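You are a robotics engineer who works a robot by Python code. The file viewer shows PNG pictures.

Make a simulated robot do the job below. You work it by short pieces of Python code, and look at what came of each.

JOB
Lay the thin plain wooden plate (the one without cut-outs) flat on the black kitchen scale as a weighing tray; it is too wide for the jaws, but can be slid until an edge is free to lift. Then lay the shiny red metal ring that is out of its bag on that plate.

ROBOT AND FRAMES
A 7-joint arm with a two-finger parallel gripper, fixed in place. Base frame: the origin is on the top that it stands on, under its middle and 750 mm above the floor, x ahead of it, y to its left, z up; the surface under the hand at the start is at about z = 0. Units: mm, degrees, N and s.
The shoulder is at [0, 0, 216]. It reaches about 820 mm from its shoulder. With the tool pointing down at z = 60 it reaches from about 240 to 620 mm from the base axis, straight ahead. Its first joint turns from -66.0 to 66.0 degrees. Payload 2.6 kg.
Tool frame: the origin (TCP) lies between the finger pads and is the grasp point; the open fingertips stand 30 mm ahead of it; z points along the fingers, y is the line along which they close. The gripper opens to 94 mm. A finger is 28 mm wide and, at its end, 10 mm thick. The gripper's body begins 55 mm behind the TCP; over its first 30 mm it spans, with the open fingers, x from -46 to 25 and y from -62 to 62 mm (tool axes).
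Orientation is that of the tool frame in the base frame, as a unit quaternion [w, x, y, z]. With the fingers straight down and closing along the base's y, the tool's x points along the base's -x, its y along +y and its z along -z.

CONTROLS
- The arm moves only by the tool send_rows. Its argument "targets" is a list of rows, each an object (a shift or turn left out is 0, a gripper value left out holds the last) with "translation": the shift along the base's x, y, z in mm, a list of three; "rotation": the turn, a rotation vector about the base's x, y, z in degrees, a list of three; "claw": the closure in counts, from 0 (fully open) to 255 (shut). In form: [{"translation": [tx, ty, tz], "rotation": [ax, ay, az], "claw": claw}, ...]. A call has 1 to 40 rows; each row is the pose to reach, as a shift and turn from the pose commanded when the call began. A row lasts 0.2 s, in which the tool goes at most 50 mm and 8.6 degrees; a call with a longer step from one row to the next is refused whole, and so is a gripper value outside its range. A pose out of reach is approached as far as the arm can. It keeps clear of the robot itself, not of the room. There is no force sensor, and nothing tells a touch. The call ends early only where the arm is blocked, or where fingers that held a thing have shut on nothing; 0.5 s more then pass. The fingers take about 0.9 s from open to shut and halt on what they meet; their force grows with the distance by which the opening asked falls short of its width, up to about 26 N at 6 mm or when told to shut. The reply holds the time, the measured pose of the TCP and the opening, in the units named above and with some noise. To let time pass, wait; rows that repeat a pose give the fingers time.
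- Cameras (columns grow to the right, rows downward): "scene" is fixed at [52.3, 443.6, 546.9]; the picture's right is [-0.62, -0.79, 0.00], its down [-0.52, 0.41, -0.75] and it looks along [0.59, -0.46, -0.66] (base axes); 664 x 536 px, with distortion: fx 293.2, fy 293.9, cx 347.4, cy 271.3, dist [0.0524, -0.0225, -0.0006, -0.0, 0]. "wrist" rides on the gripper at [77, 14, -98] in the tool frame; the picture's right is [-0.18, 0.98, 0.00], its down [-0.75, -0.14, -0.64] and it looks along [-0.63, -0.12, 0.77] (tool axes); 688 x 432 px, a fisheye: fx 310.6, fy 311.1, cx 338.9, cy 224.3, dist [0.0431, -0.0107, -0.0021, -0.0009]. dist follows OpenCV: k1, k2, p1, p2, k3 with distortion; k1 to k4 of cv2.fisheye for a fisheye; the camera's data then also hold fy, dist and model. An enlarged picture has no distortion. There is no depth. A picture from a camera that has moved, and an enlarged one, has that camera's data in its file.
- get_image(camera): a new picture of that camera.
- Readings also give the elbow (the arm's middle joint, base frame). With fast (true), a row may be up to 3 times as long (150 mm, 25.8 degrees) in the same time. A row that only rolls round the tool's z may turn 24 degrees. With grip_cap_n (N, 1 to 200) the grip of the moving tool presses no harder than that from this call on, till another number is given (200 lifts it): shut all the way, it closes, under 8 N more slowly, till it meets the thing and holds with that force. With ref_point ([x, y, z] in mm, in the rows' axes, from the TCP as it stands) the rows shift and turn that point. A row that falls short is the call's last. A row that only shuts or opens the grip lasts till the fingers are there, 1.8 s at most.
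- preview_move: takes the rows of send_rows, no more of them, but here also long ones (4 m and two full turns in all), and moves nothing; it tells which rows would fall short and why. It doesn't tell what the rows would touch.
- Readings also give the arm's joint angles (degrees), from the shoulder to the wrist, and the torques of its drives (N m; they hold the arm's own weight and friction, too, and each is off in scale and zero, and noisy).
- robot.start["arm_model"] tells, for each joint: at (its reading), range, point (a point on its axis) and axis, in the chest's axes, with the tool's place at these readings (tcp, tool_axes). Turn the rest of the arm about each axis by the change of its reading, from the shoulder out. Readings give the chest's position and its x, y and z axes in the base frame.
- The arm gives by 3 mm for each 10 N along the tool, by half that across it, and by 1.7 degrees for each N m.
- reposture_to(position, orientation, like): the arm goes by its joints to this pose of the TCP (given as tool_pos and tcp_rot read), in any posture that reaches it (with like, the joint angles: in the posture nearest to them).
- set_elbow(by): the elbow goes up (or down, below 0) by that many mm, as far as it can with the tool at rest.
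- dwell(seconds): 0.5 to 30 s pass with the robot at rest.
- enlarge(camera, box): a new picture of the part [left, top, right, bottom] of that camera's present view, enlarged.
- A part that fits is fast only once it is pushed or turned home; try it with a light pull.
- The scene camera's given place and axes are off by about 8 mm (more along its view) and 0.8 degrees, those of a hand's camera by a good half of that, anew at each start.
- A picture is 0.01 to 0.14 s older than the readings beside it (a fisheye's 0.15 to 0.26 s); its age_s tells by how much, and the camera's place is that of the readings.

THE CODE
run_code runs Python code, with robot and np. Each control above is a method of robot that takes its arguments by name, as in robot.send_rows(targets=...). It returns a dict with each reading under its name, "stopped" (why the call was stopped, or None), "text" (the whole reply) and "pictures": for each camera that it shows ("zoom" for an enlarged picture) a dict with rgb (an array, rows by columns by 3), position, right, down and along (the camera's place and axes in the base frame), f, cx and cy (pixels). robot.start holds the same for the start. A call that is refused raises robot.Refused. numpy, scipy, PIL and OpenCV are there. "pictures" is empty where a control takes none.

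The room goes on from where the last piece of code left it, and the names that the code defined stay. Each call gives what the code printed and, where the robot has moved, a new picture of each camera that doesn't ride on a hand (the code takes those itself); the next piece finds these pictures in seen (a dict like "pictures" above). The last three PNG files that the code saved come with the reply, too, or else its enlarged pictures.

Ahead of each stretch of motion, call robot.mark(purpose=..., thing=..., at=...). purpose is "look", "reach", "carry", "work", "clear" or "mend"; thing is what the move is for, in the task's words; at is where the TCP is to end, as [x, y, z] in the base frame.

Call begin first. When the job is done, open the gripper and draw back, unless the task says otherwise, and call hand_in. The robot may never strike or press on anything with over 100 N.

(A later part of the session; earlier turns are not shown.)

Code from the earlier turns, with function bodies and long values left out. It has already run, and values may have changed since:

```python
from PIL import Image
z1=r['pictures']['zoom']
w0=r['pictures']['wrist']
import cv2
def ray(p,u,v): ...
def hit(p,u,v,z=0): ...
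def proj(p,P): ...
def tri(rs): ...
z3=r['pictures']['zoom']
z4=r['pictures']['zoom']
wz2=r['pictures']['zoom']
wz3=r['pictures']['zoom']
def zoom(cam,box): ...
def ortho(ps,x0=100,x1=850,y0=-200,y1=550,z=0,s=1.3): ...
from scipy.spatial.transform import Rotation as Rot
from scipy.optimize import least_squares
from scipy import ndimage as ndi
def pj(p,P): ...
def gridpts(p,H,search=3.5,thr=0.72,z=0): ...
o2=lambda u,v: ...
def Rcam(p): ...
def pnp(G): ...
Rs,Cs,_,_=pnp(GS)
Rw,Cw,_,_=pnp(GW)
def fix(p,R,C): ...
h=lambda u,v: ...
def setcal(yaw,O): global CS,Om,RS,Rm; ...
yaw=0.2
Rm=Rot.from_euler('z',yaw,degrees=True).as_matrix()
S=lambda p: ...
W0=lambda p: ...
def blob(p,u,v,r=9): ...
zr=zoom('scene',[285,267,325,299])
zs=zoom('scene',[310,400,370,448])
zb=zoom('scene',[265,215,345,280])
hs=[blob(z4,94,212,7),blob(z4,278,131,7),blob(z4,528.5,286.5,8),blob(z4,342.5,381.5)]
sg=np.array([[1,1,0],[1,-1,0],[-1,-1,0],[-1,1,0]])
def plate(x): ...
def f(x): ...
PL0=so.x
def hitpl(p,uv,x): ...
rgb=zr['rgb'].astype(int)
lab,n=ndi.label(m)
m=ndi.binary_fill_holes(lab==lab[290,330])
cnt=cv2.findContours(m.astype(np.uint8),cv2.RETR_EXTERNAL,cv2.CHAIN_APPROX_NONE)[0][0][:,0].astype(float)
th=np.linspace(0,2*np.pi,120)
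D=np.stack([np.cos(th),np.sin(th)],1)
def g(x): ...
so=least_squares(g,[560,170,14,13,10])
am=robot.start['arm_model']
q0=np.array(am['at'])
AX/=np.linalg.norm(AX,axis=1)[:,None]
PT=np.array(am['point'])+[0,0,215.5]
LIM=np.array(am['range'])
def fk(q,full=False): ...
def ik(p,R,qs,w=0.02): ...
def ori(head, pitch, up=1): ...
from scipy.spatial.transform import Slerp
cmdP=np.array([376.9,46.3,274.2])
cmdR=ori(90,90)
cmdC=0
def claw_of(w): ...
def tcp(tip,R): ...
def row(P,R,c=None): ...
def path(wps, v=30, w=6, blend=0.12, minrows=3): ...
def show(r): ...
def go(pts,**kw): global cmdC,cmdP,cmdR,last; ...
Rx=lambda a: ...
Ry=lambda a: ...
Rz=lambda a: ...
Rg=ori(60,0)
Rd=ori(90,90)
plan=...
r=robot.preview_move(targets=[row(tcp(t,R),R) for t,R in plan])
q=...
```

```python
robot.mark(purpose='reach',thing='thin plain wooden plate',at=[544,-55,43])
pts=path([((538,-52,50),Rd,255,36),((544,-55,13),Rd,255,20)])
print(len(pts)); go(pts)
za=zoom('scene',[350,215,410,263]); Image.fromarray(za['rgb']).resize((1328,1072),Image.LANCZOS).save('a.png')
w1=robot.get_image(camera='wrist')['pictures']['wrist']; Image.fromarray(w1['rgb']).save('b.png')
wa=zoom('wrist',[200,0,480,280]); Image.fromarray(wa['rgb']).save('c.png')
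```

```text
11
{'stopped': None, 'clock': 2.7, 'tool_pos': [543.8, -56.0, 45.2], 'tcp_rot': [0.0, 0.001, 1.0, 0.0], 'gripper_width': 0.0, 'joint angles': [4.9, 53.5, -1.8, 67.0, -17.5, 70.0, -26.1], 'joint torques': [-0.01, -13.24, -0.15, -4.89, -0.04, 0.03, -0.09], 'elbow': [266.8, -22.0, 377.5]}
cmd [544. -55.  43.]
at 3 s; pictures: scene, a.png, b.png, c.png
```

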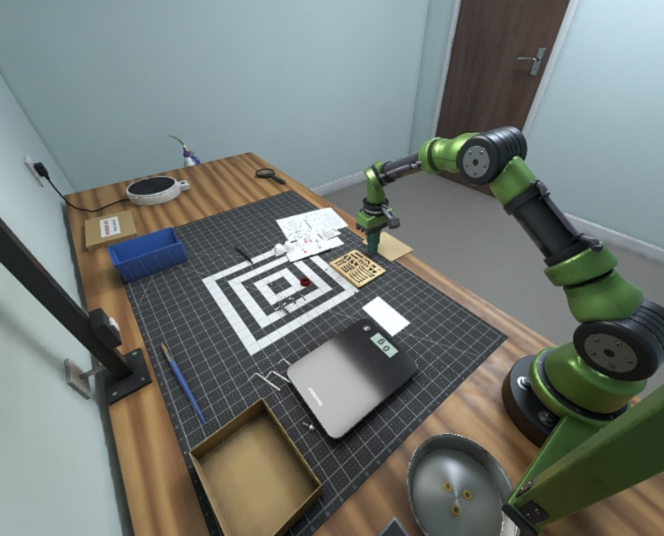

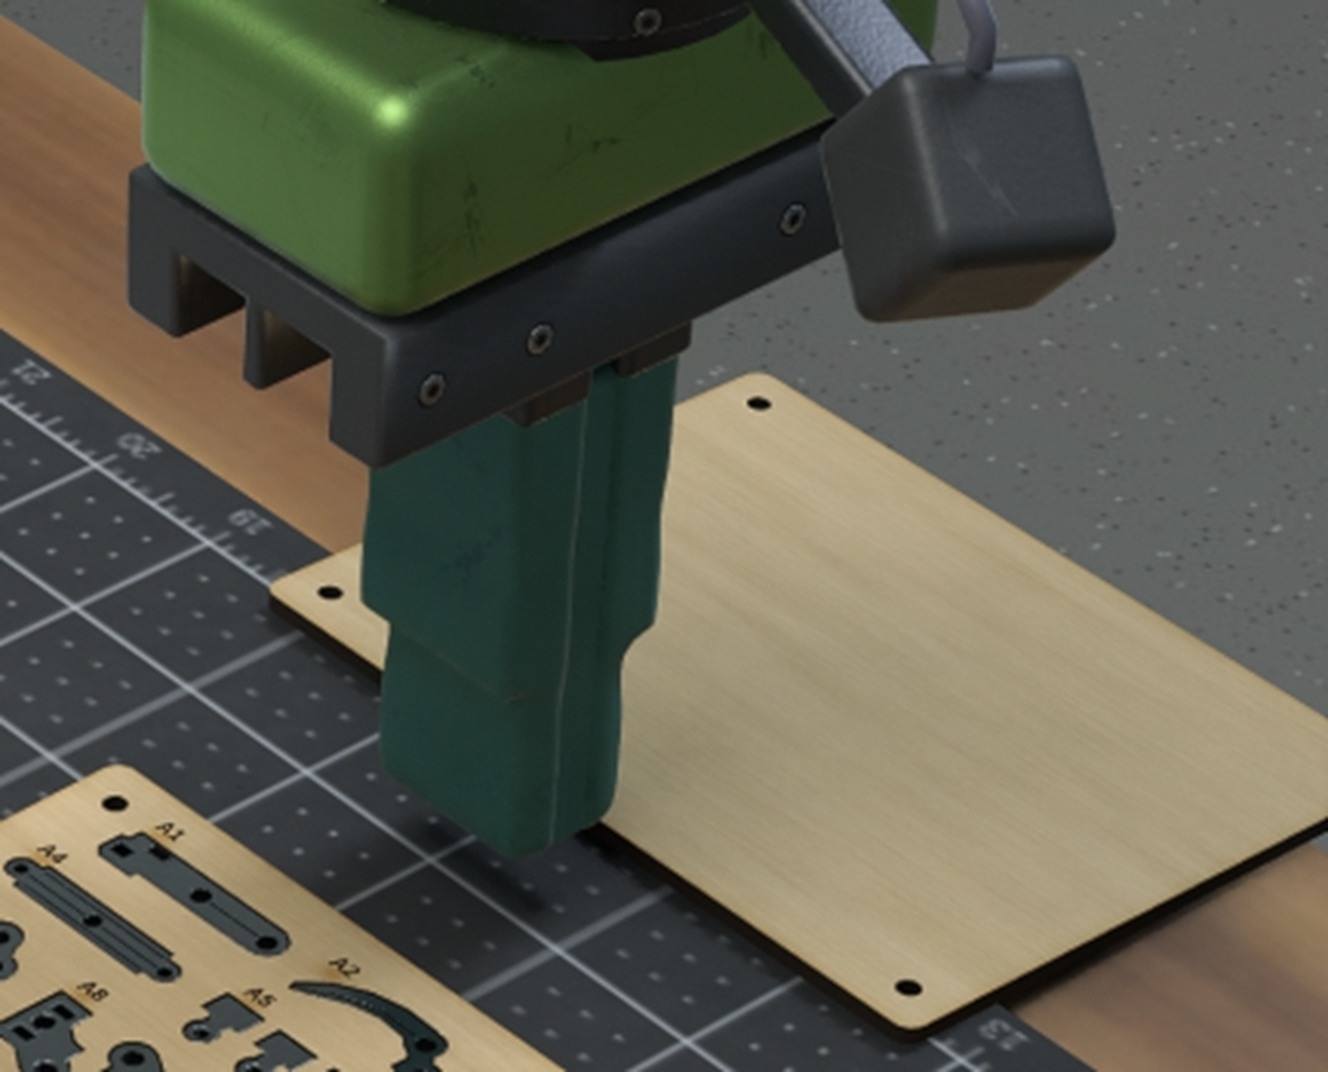

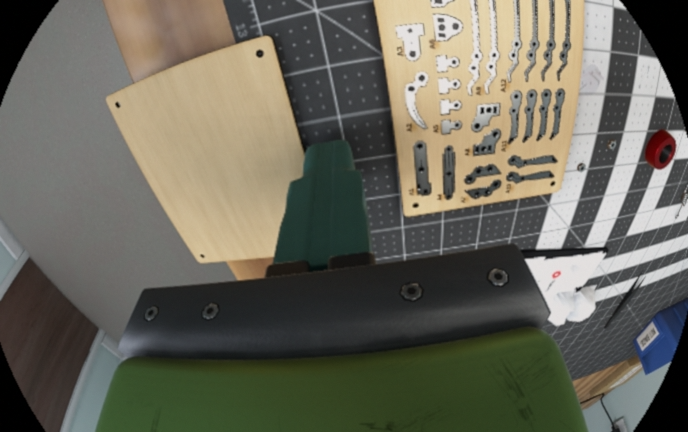

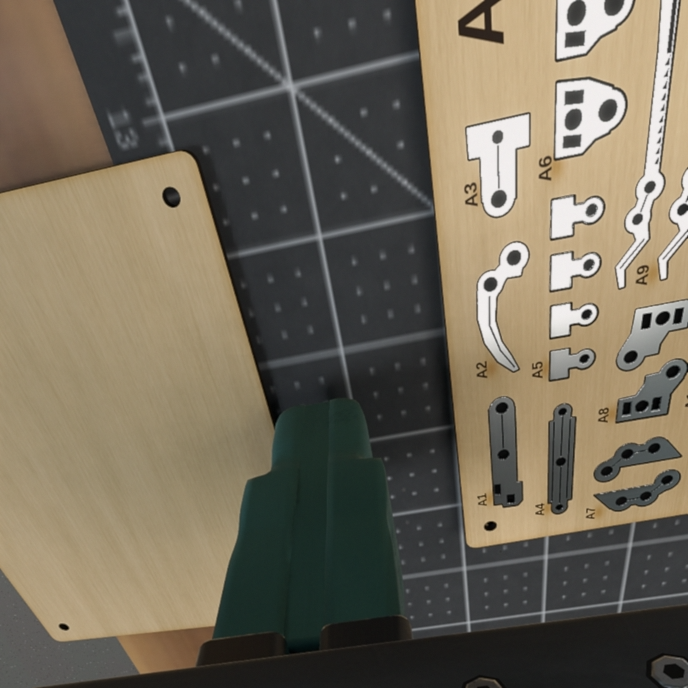

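```python
# wrist camera correction (in the camera's own axes), from the start picture
Rg0=Rcam(w0); dR=Rg0.T@(Rm@Rw); dC=Rg0.T@(Rm@Cw+Om-w0['position'])
def W(p):
    R=Rcam(p); return fix(p,R@dR,p['position']+R@dC)
print(w1['position'],wa['position'],W(wa)['position'])
Hm=np.eye(3); Hm[:2,:2]=Rm[:2,:2]*25.4; Hm[:2,2]=Om[:2]
wb=zoom('wrist',[80,20,330,280]); wc=zoom('wrist',[520,20,688,240])
holes=plate(PL0); uvh=[blob(wb,*u,14) for u in pj(W(wb),holes)]; print(pj(W(wb),holes),np.array(uvh))
G=np.vstack([gridpts(W(p),Hm,thr=.65,z=1.6) for p in (wa,wb,wc)]); print(len(G),G[:,:2].tolist())
obj=np.vstack([holes,(np.c_[G[:,:2]*25.4,np.zeros(len(G))])@Rm.T+Om]); im=np.vstack([(np.array(uvh)-[wb['cx'],wb['cy']])/wb['f'],G[:,2:]])
def campose(obj,im,p):
    d=np.c_[im,np.ones(len(im))]; d/=np.linalg.norm(d,axis=1)[:,None]
    def f(x):
        R=Rot.from_rotvec(x[3:],degrees=True).as_matrix()@Rcam(p); c=(obj-p['position']-x[:3])@R; return 1000*(c/np.linalg.norm(c,axis=1)[:,None]-d).ravel()
    s=least_squares(f,np.zeros(6),loss='soft_l1'); print('delta',s.x,'rms',np.sqrt((s.fun**2).mean())); return Rot.from_rotvec(s.x[3:],degrees=True).as_matrix()@Rcam(p),p['position']+s.x[:3]
R1,C1=campose(obj,im,W(wa))
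print('tip seam',tri([ray(S(za),*h(566,842)),ray(fix(wa,R1,C1),320,402)]))
for a,b in [((432,389),(498,277)),((539,338),(412,291)),((792,218),(210,311))]: print(tri([ray(S(za),*h(*a)),ray(fix(w1,R1,C1),*b)]))
Image.fromarray(wb['rgb']).save('a.png');Image.fromarray(wc['rgb']).save('b.png')
```

```text
[466.6 -41.8 142.6] [466.6 -41.8 142.6] [469.81 -39.9  144.21]
scipy/ndimage/_measurements.py:1550: RuntimeWarning: invalid value encountered in scalar divide
  results = [sum_labels(input * grids[dir].astype(float), labels, index) / normalizer
[[669.45 595.08]
 [453.22 617.92]
 [226.56 303.1 ]
 [551.17 231.06]] [[   nan    nan]
 [451.7  623.24]
 [223.37 300.54]
 [549.17 227.46]]
14 [[14.0, 1.0], [15.0, 1.0], [18.0, 2.0], [18.0, 3.0], [18.0, 4.0], [19.0, 2.0], [19.0, 3.0], [19.0, 4.0], [16.0, 1.0], [18.0, 2.0], [18.0, 3.0], [18.0, 4.0], [18.0, 5.0], [18.0, 12.0]]
Traceback (most recent call last):
  File "code11", line 17, in <module>
    R1,C1=campose(obj,im,W(wa))
          ~~~~~~~^^^^^^^^^^^^^^
  File "code11", line 16, in campose
    s=least_squares(f,np.zeros(6),loss='soft_l1'); print('delta',s.x,'rms',np.sqrt((s.fun**2).mean())); return Rot.from_rotvec(s.x[3:],degrees=True).as_matrix()@Rcam(p),p['position']+s.x[:3]
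ValueError: Residuals are not finite in the initial point.
at 3 s; pictures: 040_zoom.png, 041_zoom.png
```

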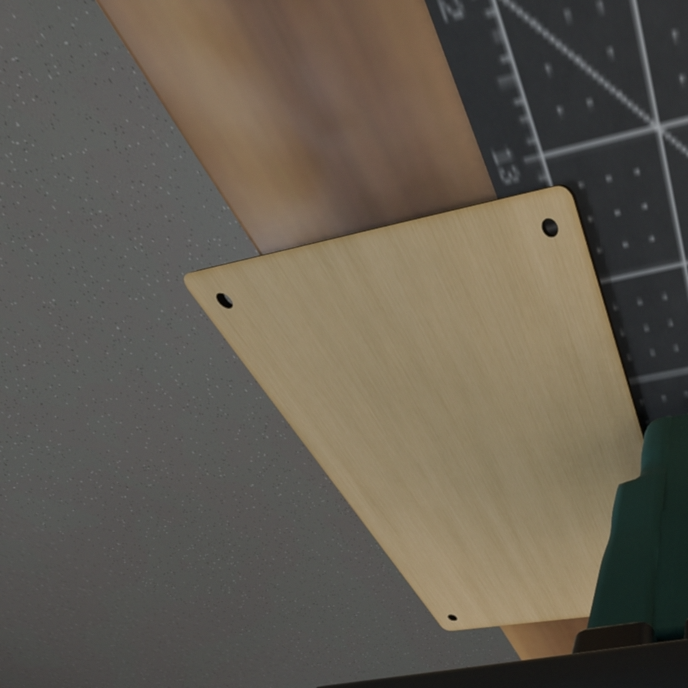

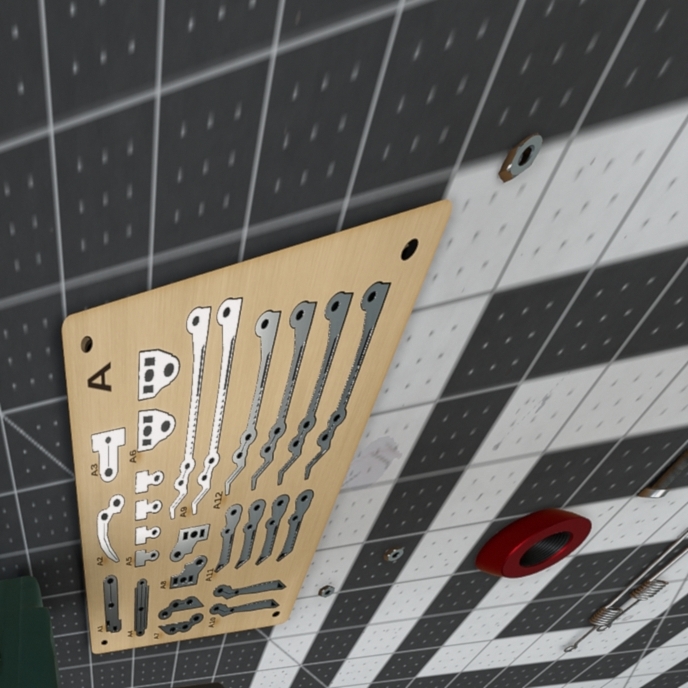

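```python
uvh=np.array([blob(wb,452,618,7),(224.3,300.7),(549.5,227.5)])
G=np.vstack([gridpts(W(p),Hm,thr=.6,z=1.6,search=2) for p in (wa,wb,wc,zoom('wrist',[250,0,400,150]))]); print(len(G))
obj=np.vstack([holes[1:],(np.c_[G[:,:2]*25.4,np.zeros(len(G))])@Rm.T+Om]); im=np.vstack([(uvh-[wb['cx'],wb['cy']])/wb['f'],G[:,2:]])
R1,C1=campose(obj,im,W(wa)); print(C1)
print('tip seam',tri([ray(S(za),*h(566,842)),ray(fix(wa,R1,C1),320,402)]))
for a,b in [((432,389),(498,277)),((539,338),(412,291)),((792,218),(210,311))]: print(tri([ray(S(za),*h(*a)),ray(fix(w1,R1,C1),*b)]))
for uv in [(98,0),(260,253),(501,627),(522,657)]: print('edge',hit(fix(wb,R1,C1),*uv,-1.4))
print('ring',tri([ray(S(zr),332,233.5),ray(fix(wc,R1,C1),546,549)]))
```

```text
15
delta [ 1.07  0.18  0.06 -0.02  0.13 -0.03] rms 0.5081085397237635
[470.88 -39.72 144.28]
tip seam (array([530.84, -55.73,  12.62]), [np.float64(0.41335800691323643), np.float64(0.4133580069131579)])
(array([520.45, -16.58, 107.7 ]), [np.float64(0.4995602810287141), np.float64(0.49956028102876726)])
(array([520.59, -34.37, 107.55]), [np.float64(0.4612533755393875), np.float64(0.4612533755394471)])
(array([520.29, -77.56, 107.77]), [np.float64(0.5551203141919956), np.float64(0.5551203141919543)])
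edge [ 435.72 -148.45   -1.4 ]
edge [ 478.59 -148.46   -1.4 ]
edge [ 612.79 -147.88   -1.4 ]
edge [ 631.86 -147.11   -1.4 ]
ring (array([561.16, 172.78,  11.68]), [np.float64(0.31867208163422783), np.float64(0.3186720816340662)])
at 3 s; pictures: 042_zoom.png
```

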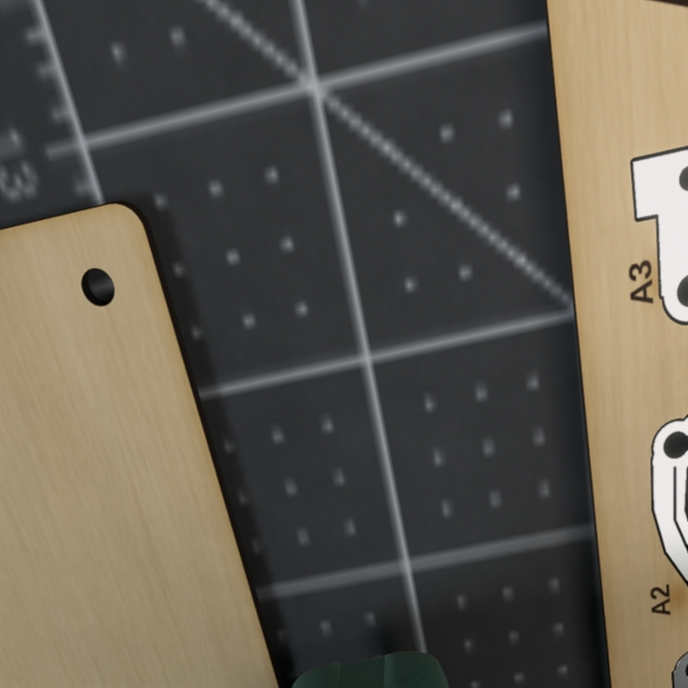

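```python
robot.mark(purpose='work',thing='thin plain wooden plate',at=[543.5,-73.5,31.2])
pts=[(tcp(t,Rd),Rd,255) for t in [(543.8,-55,7),(543.5,-55,2.8),(543.5,-55.5,1.2),(543.5,-58,1.2),(543.5,-62,1.2),(543.5,-66.5,1.2),(543.5,-70.5,1.2),(543.5,-73.5,1.2)]]
go(pts)
za=zoom('scene',[355,215,425,272]); Image.fromarray(za['rgb']).resize((1328,1072),Image.LANCZOS).save('a.png')
wb=zoom('wrist',[60,0,380,290]); Image.fromarray(wb['rgb']).save('b.png'); print(wb['position'])
```

```text
{'stopped': None, 'clock': 4.7, 'tool_pos': [544.3, -72.5, 32.8], 'tcp_rot': [-0.001, 0.0, 1.0, 0.003], 'gripper_width': 0.0, 'joint angles': [6.8, 55.0, -1.6, 66.5, -17.0, 68.9, -27.6], 'joint torques': [1.3, -11.82, -1.24, -4.74, -0.58, -0.51, -0.08], 'elbow': [269.8, -32.7, 371.6]}
cmd [543.5 -73.5  31.2]
[466.8 -56.7 131.2]
at 5 s; pictures: scene, a.png, b.png
```

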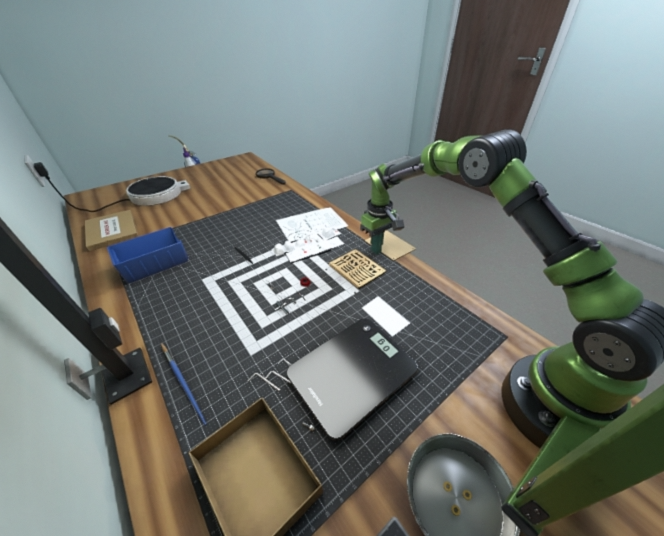

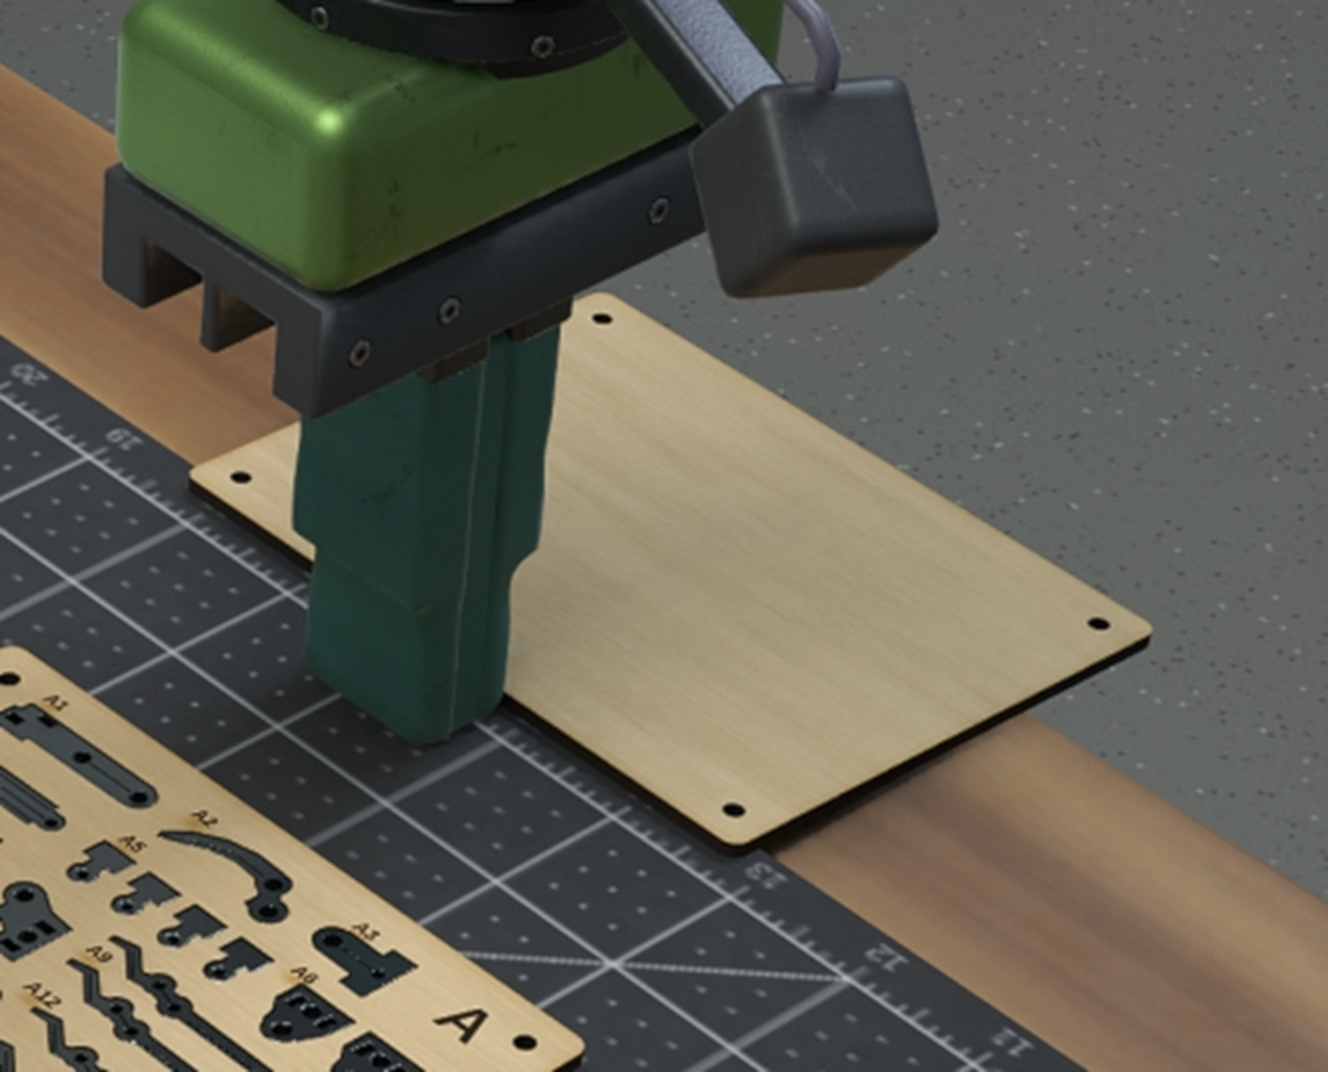

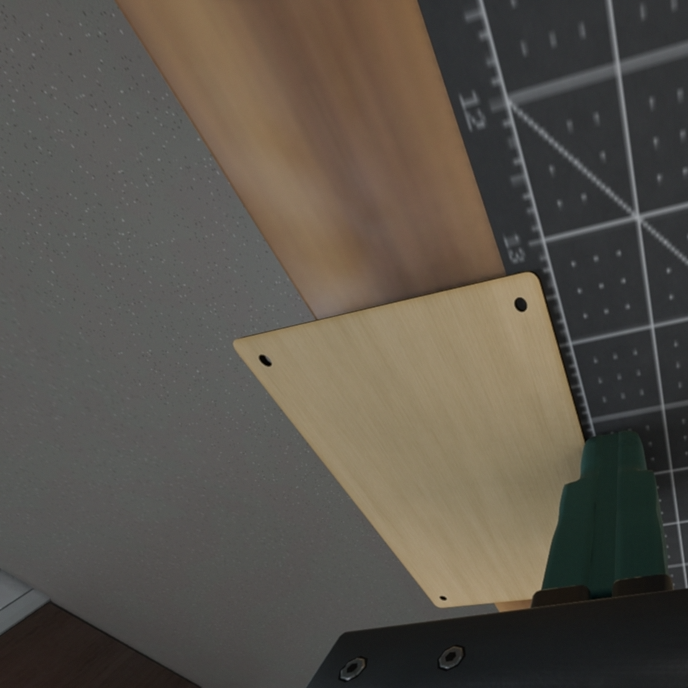

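```python
def fitplate(p,uvs,x0,prior=None):
    def f(x):
        r=(pj(p,plate(np.r_[x,116.09,86.14]))-uvs).ravel()
        return r if prior is None else np.r_[r,(x-x0)*prior]
    s=least_squares(f,x0); print('plate',s.x,'res',np.abs(s.fun).max()); return np.r_[s.x,116.09,86.14]
PL1=fitplate(S(za),np.array([blob(za,*h(*u),7) for u in [(241,477),(602,318),(1099,623),(733,809)]]),PL0[:6]+[0,-12,-.6,0,0,0],np.array([0,0,3,1,1,0]))
def handpts(P,R,c):
    w=94*(1-c/255)/2; pts=[]
    for s in (1,-1):
        for x in (-14,0,14):
            pts+=[[x,s*w,30],[x,s*(w+10),30],[x,s*(w+15),4],[x,s*(w+17),-45],[x,s*w,5],[x,s*w,18]]
    pts+=[[x,y,z] for x in (-46,25) for y in (-62,0,62) for z in (-55,-115)]
    pts+=[[x,y,z] for x in (60,112) for y in (-10,40) for z in (-85,-135)]
    return P+np.array(pts)@R.T
def boxd(Q,lo,hi): return np.linalg.norm(np.maximum(0,np.maximum(np.array(lo)-Q,Q-np.array(hi))),axis=1).min()
c30=claw_of(28); TG=np.array([531,-162.5,3.0]); zg_=Rg[:,2]
pts=path([((543,-76,24),ori(89,84),255,16),((535,-130,44),ori(76,52),claw_of(8)),((514,-198,27),ori(63,13),c30),(TG-44*zg_+[0,0,-1],Rg,c30,14),(TG,Rg,c30,13)],w=6.5,blend=.09)
for P,R,c in pts:
    Q=handpts(P,R,c); print((P+30*R[:,2]).round(),int(c),'table',round(boxd(Q,[-200,-148.5,-60],[1200,600,3]),1),'plate',round(boxd(Q,[478,-182,-3.5],[610,-82,3]),1))
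print(robot.preview_move(targets=[row(*a) for a in pts])['text'])
```

```text
plate [ 543.99 -130.82    2.13    2.82    0.07    0.14] res 0.13683252883419073
[543. -74.   6.] 255 table 3.1 plate 3.1
[543. -76.  17.] 255 table 13.6 plate 13.6
[542. -83.  26.] 252 table 21.4 plate 21.4
[540. -93.  30.] 247 table 24.1 plate 24.1
[ 539. -104.   34.] 243 table 26.4 plate 26.4
[ 537. -114.   38.] 239 table 28.8 plate 28.8
[ 536. -124.   42.] 235 table 30.7 plate 30.7
[ 533. -135.   42.] 228 table 29.5 plate 29.5
[ 530. -146.   40.] 220 table 25.1 plate 24.8
[ 527. -157.   37.] 211 table 24.1 plate 19.5
[ 523. -168.   35.] 202 table 27.7 plate 14.3
[ 520. -179.   32.] 194 table 34.1 plate 9.2
[ 517. -190.   29.] 185 table 41.0 plate 9.0
[ 513. -197.   23.] 179 table 44.9 plate 12.5
[ 511. -199.   12.] 179 table 45.3 plate 11.8
[ 512. -196.    4.] 179 table 40.8 plate 9.9
[ 517. -186.    2.] 179 table 30.9 plate 8.1
[ 524. -175.    3.] 179 table 19.5 plate 7.8
[ 529. -166.    3.] 179 table 10.6 plate 7.6
[ 531. -162.    3.] 179 table 7.0 plate 7.5
every row is in reach
at 5 s; pictures: scene
```

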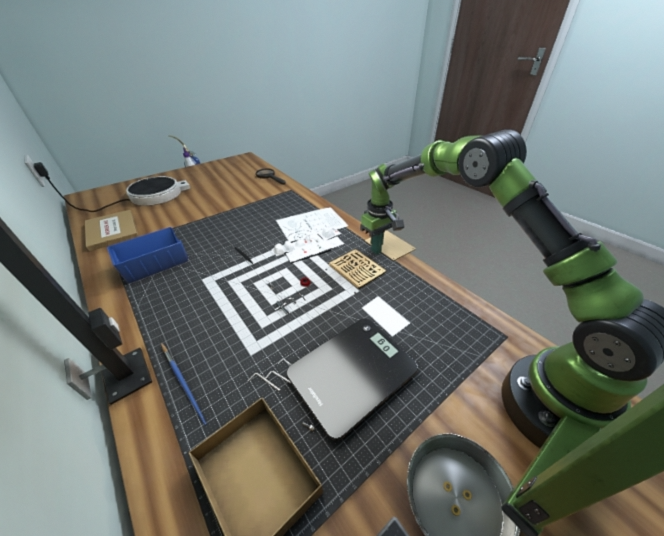

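```python
c30=claw_of(30); TG=np.array([531,-161.5,3.5])
pts=path([((543,-76,24),ori(89,84),255,16),((535,-133,46),ori(76,52),claw_of(8)),((513,-202,28),ori(63,13),c30),(TG-42*zg_+[0,0,-2],Rg,c30,14)],w=6.5,blend=.09)
robot.mark(purpose='reach',thing='thin plain wooden plate',at=tcp(TG,Rg).tolist())
go(pts)
za=zoom('scene',[355,215,465,305]); Image.fromarray(za['rgb']).resize((1328,1072),Image.LANCZOS).save('a.png')
wb=zoom('wrist',[190,0,470,280]); Image.fromarray(wb['rgb']).save('b.png'); print(wb['position'])
```

```text
{'stopped': None, 'clock': 8.6, 'tool_pos': [495.4, -224.1, 2.0], 'tcp_rot': [0.184, 0.183, 0.684, 0.682], 'gripper_width': 30.2, 'joint angles': [56.0, 92.8, 29.4, 41.8, 14.7, 110.8, -74.1], 'joint torques': [-0.5, -13.63, 2.88, -3.25, 0.93, 0.79, 0.08], 'elbow': [184.2, -247.4, 178.1]}
cmd [ 495.   -223.85    1.5 ]
[ 379.8 -271.1   17.1]
at 9 s; pictures: scene, a.png, b.png
```

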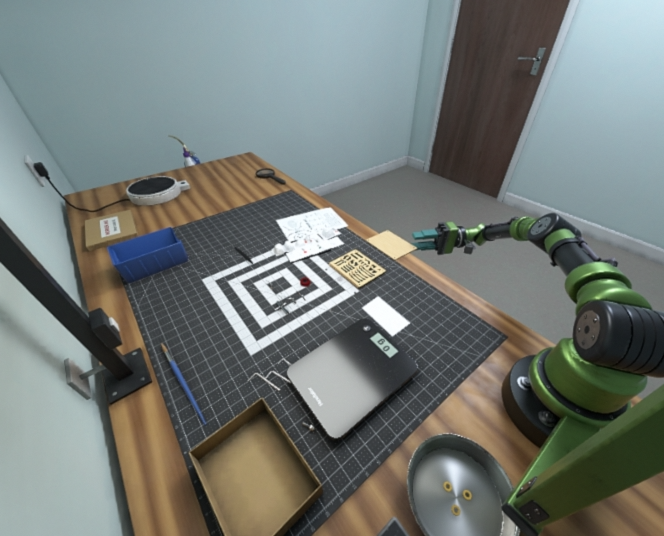

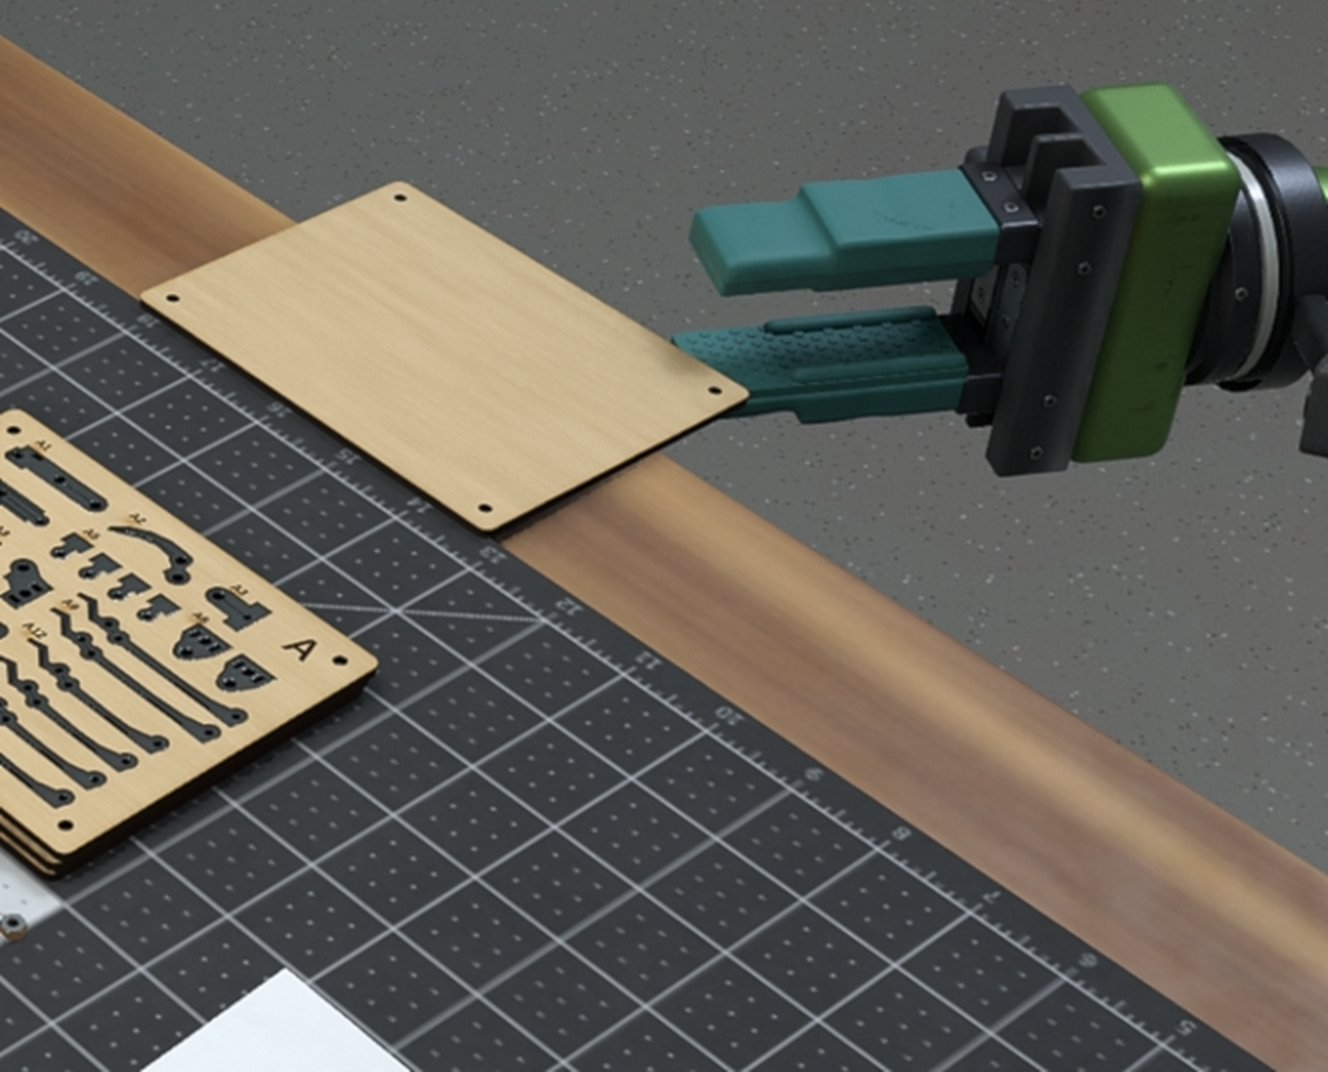

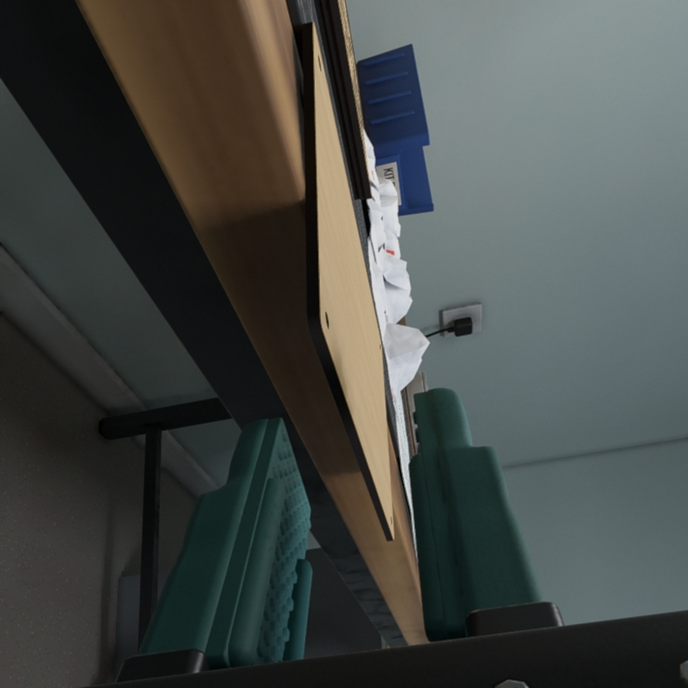

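```python
TG=np.array([531,-162,4.3])
robot.mark(purpose='reach',thing='thin plain wooden plate',at=tcp(TG,Rg).tolist())
pts=path([(TG,Rg,c30,13)]); pts.append((pts[-1][0],Rg,255))
go(pts)
za=zoom('scene',[360,215,440,280]); Image.fromarray(za['rgb']).resize((1328,1072),Image.LANCZOS).save('a.png')
wb=zoom('wrist',[190,0,470,280]); Image.fromarray(wb['rgb']).save('b.png'); print(wb['position'])
```

```text
{'stopped': None, 'clock': 10.7, 'tool_pos': [516.7, -188.0, 4.9], 'tcp_rot': [0.183, 0.183, 0.684, 0.682], 'gripper_width': 6.0, 'joint angles': [53.7, 90.7, 30.6, 47.6, 19.7, 103.2, -72.5], 'joint torques': [-0.35, -13.71, 3.39, -2.91, 0.85, 0.91, -0.01], 'elbow': [195.1, -237.9, 189.7]}
cmd [ 516.   -187.98    4.3 ]
[ 400.4 -234.5   18.3]
at 11 s; pictures: scene, a.png, b.png
```

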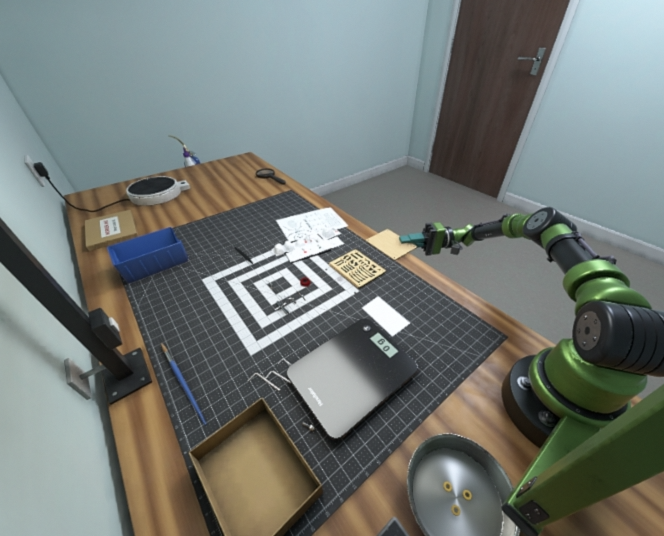

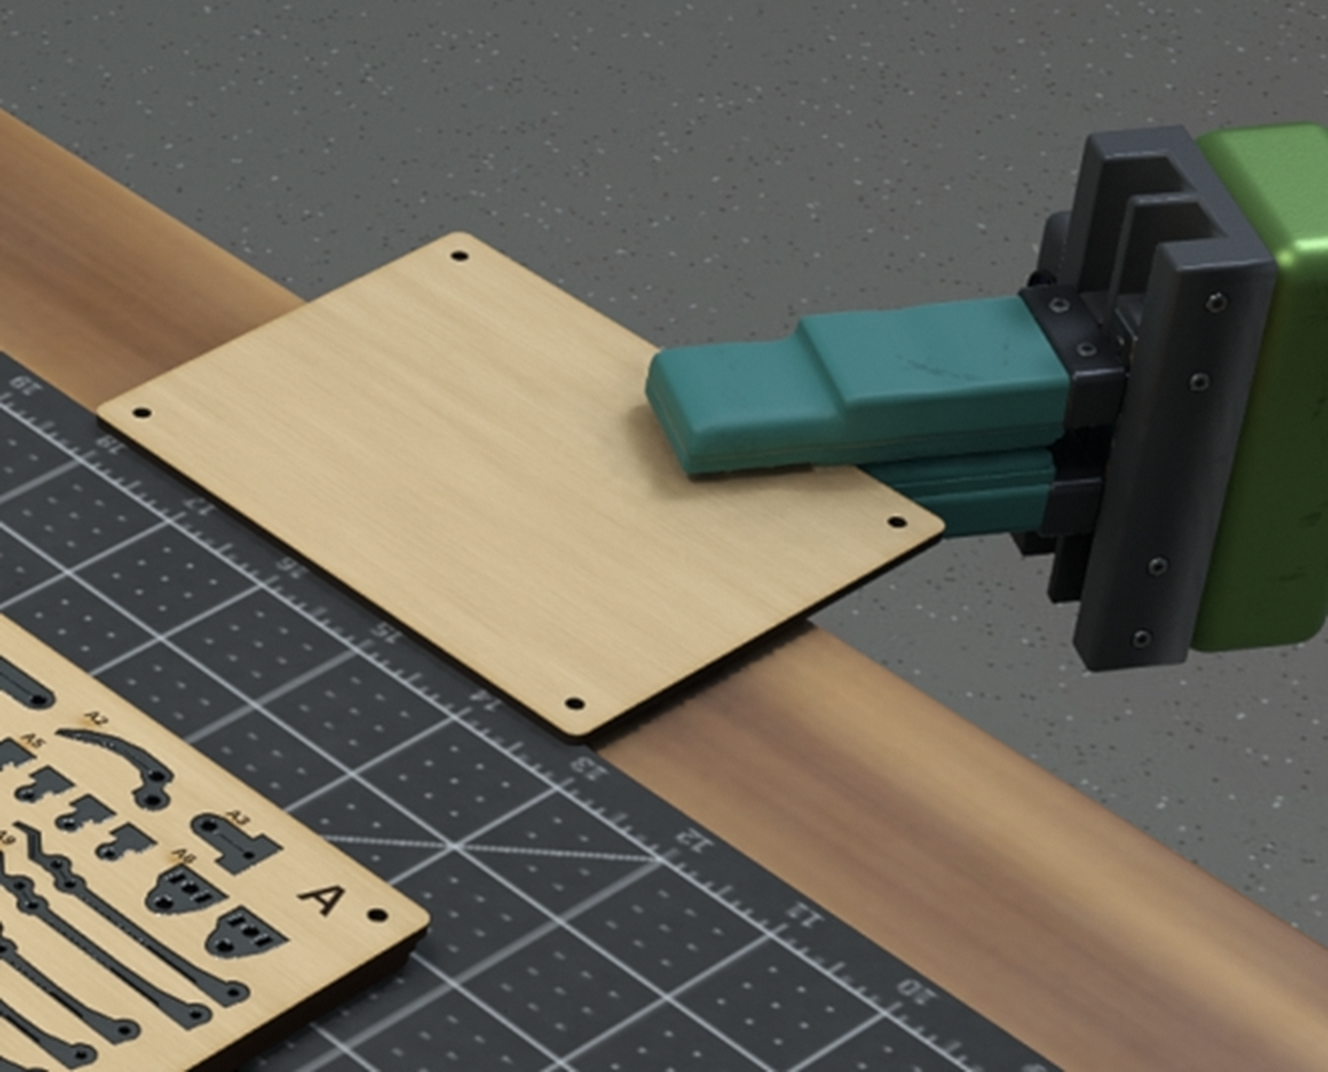

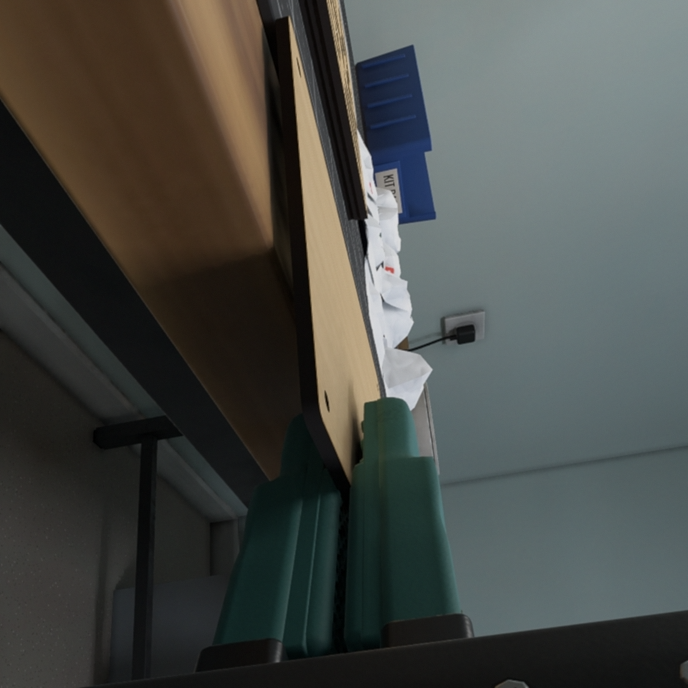

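```python
wb=zoom('wrist',[280,140,400,270]); Image.fromarray((255*(wb['rgb']/255.)**.55).astype(np.uint8)).resize((1100,1100),Image.LANCZOS).save('b.png'); print(wb['position'],wb['rgb'].shape)
zb=zoom('scene',[392,226,428,255]); Image.fromarray(zb['rgb']).resize((996,804),Image.LANCZOS).save('a.png')
za=zoom('scene',[360,215,440,280])
PL2=fitplate(S(za),np.array([blob(za,*h(*u),7) for u in [(142,412),(459,256),(897,521),(574,703)]]),np.array([544,-131,5,0,0,0.]),np.array([.3,.3,0,0,0,0]))
```

```text
[ 400.4 -234.5   18.3] (688, 688, 3)
plate [ 543.76 -133.9     4.59    0.02    0.08    0.18] res 0.8707712143785216
at 11 s; pictures: b.png, a.png
```

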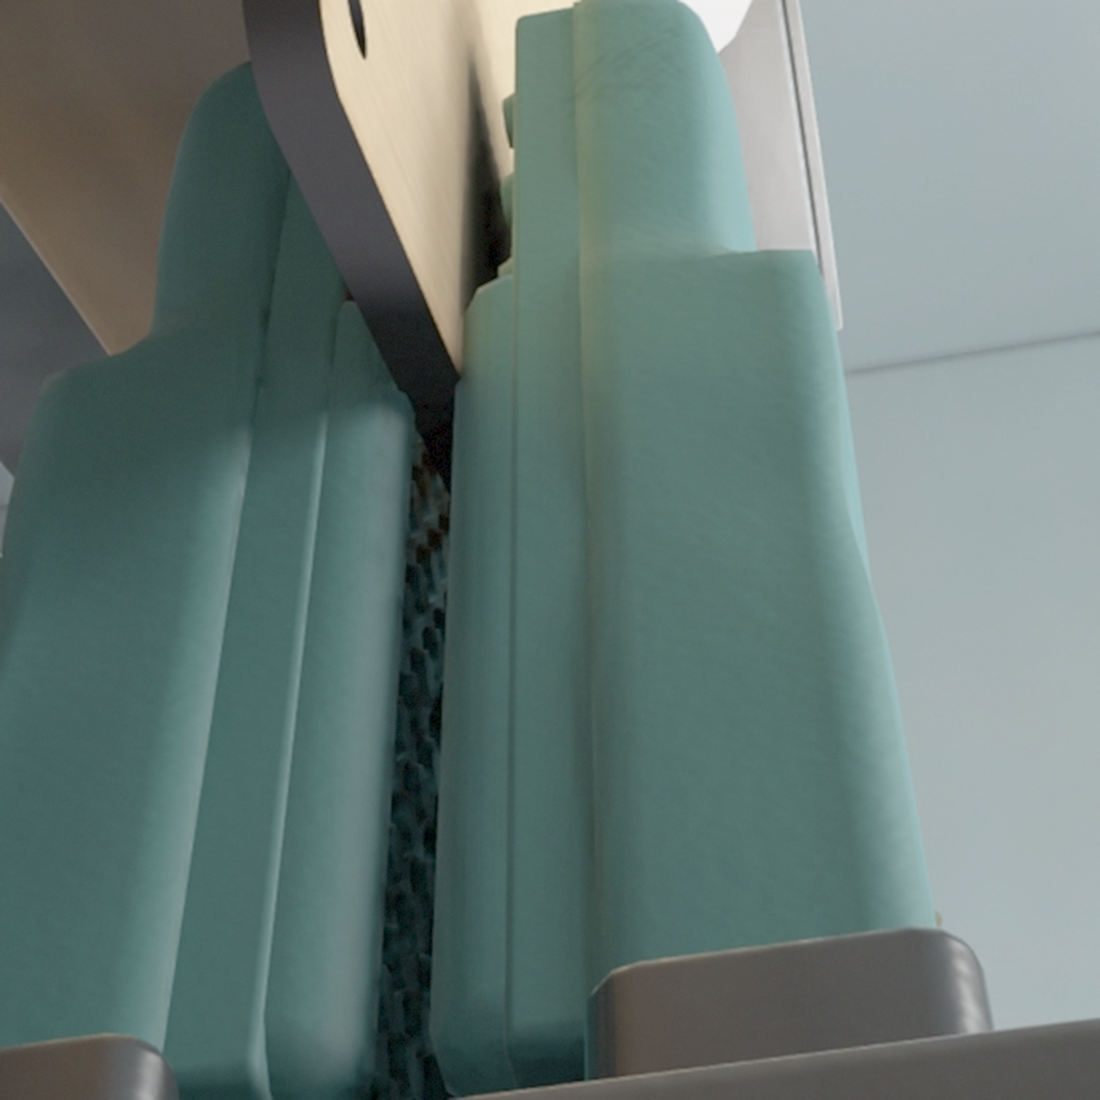

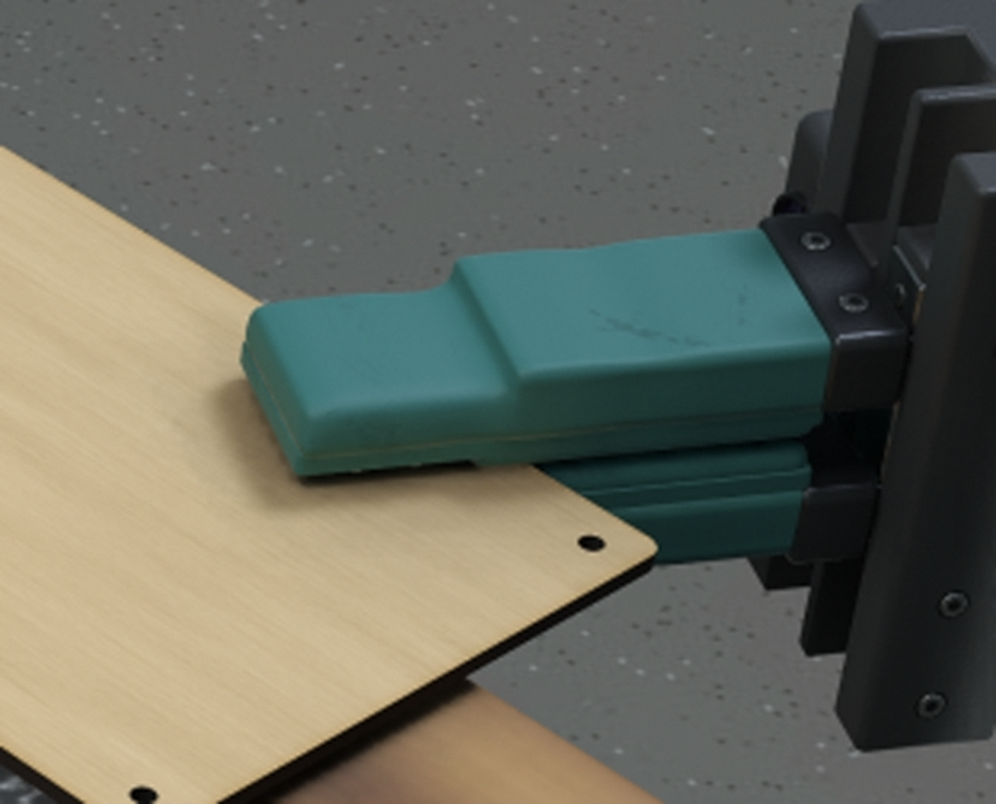

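```python
robot.mark(purpose='carry',thing='thin plain wooden plate',at=[334,228,70])
pts=path([((530,-161,22),Rg,255,12),((526,-150,60),Rz(3)@Rg,255,18)])
go(pts)
za=zoom('scene',[345,195,435,268]); Image.fromarray(za['rgb']).resize((1328,1072),Image.LANCZOS).save('a.png')
wb=zoom('wrist',[190,0,470,280]); Image.fromarray(wb['rgb']).save('b.png'); print(wb['position'])
wd=zoom('wrist',[280,140,400,270]); Image.fromarray((255*(wd['rgb']/255.)**.55).astype(np.uint8)).resize((1100,1100),Image.LANCZOS).save('c.png')
```

```text
{'stopped': None, 'clock': 12.3, 'tool_pos': [511.0, -176.3, 61.1], 'tcp_rot': [0.165, 0.164, 0.687, 0.688], 'gripper_width': 6.0, 'joint angles': [55.1, 81.9, 31.8, 56.4, 19.9, 103.1, -71.0], 'joint torques': [0.24, -14.09, 3.95, -2.84, 0.98, 0.88, -0.06], 'elbow': [189.5, -244.8, 236.6]}
cmd [ 512.38 -176.73   60.  ]
[ 398.4 -229.3   76. ]
at 12 s; pictures: scene, a.png, b.png, c.png
```

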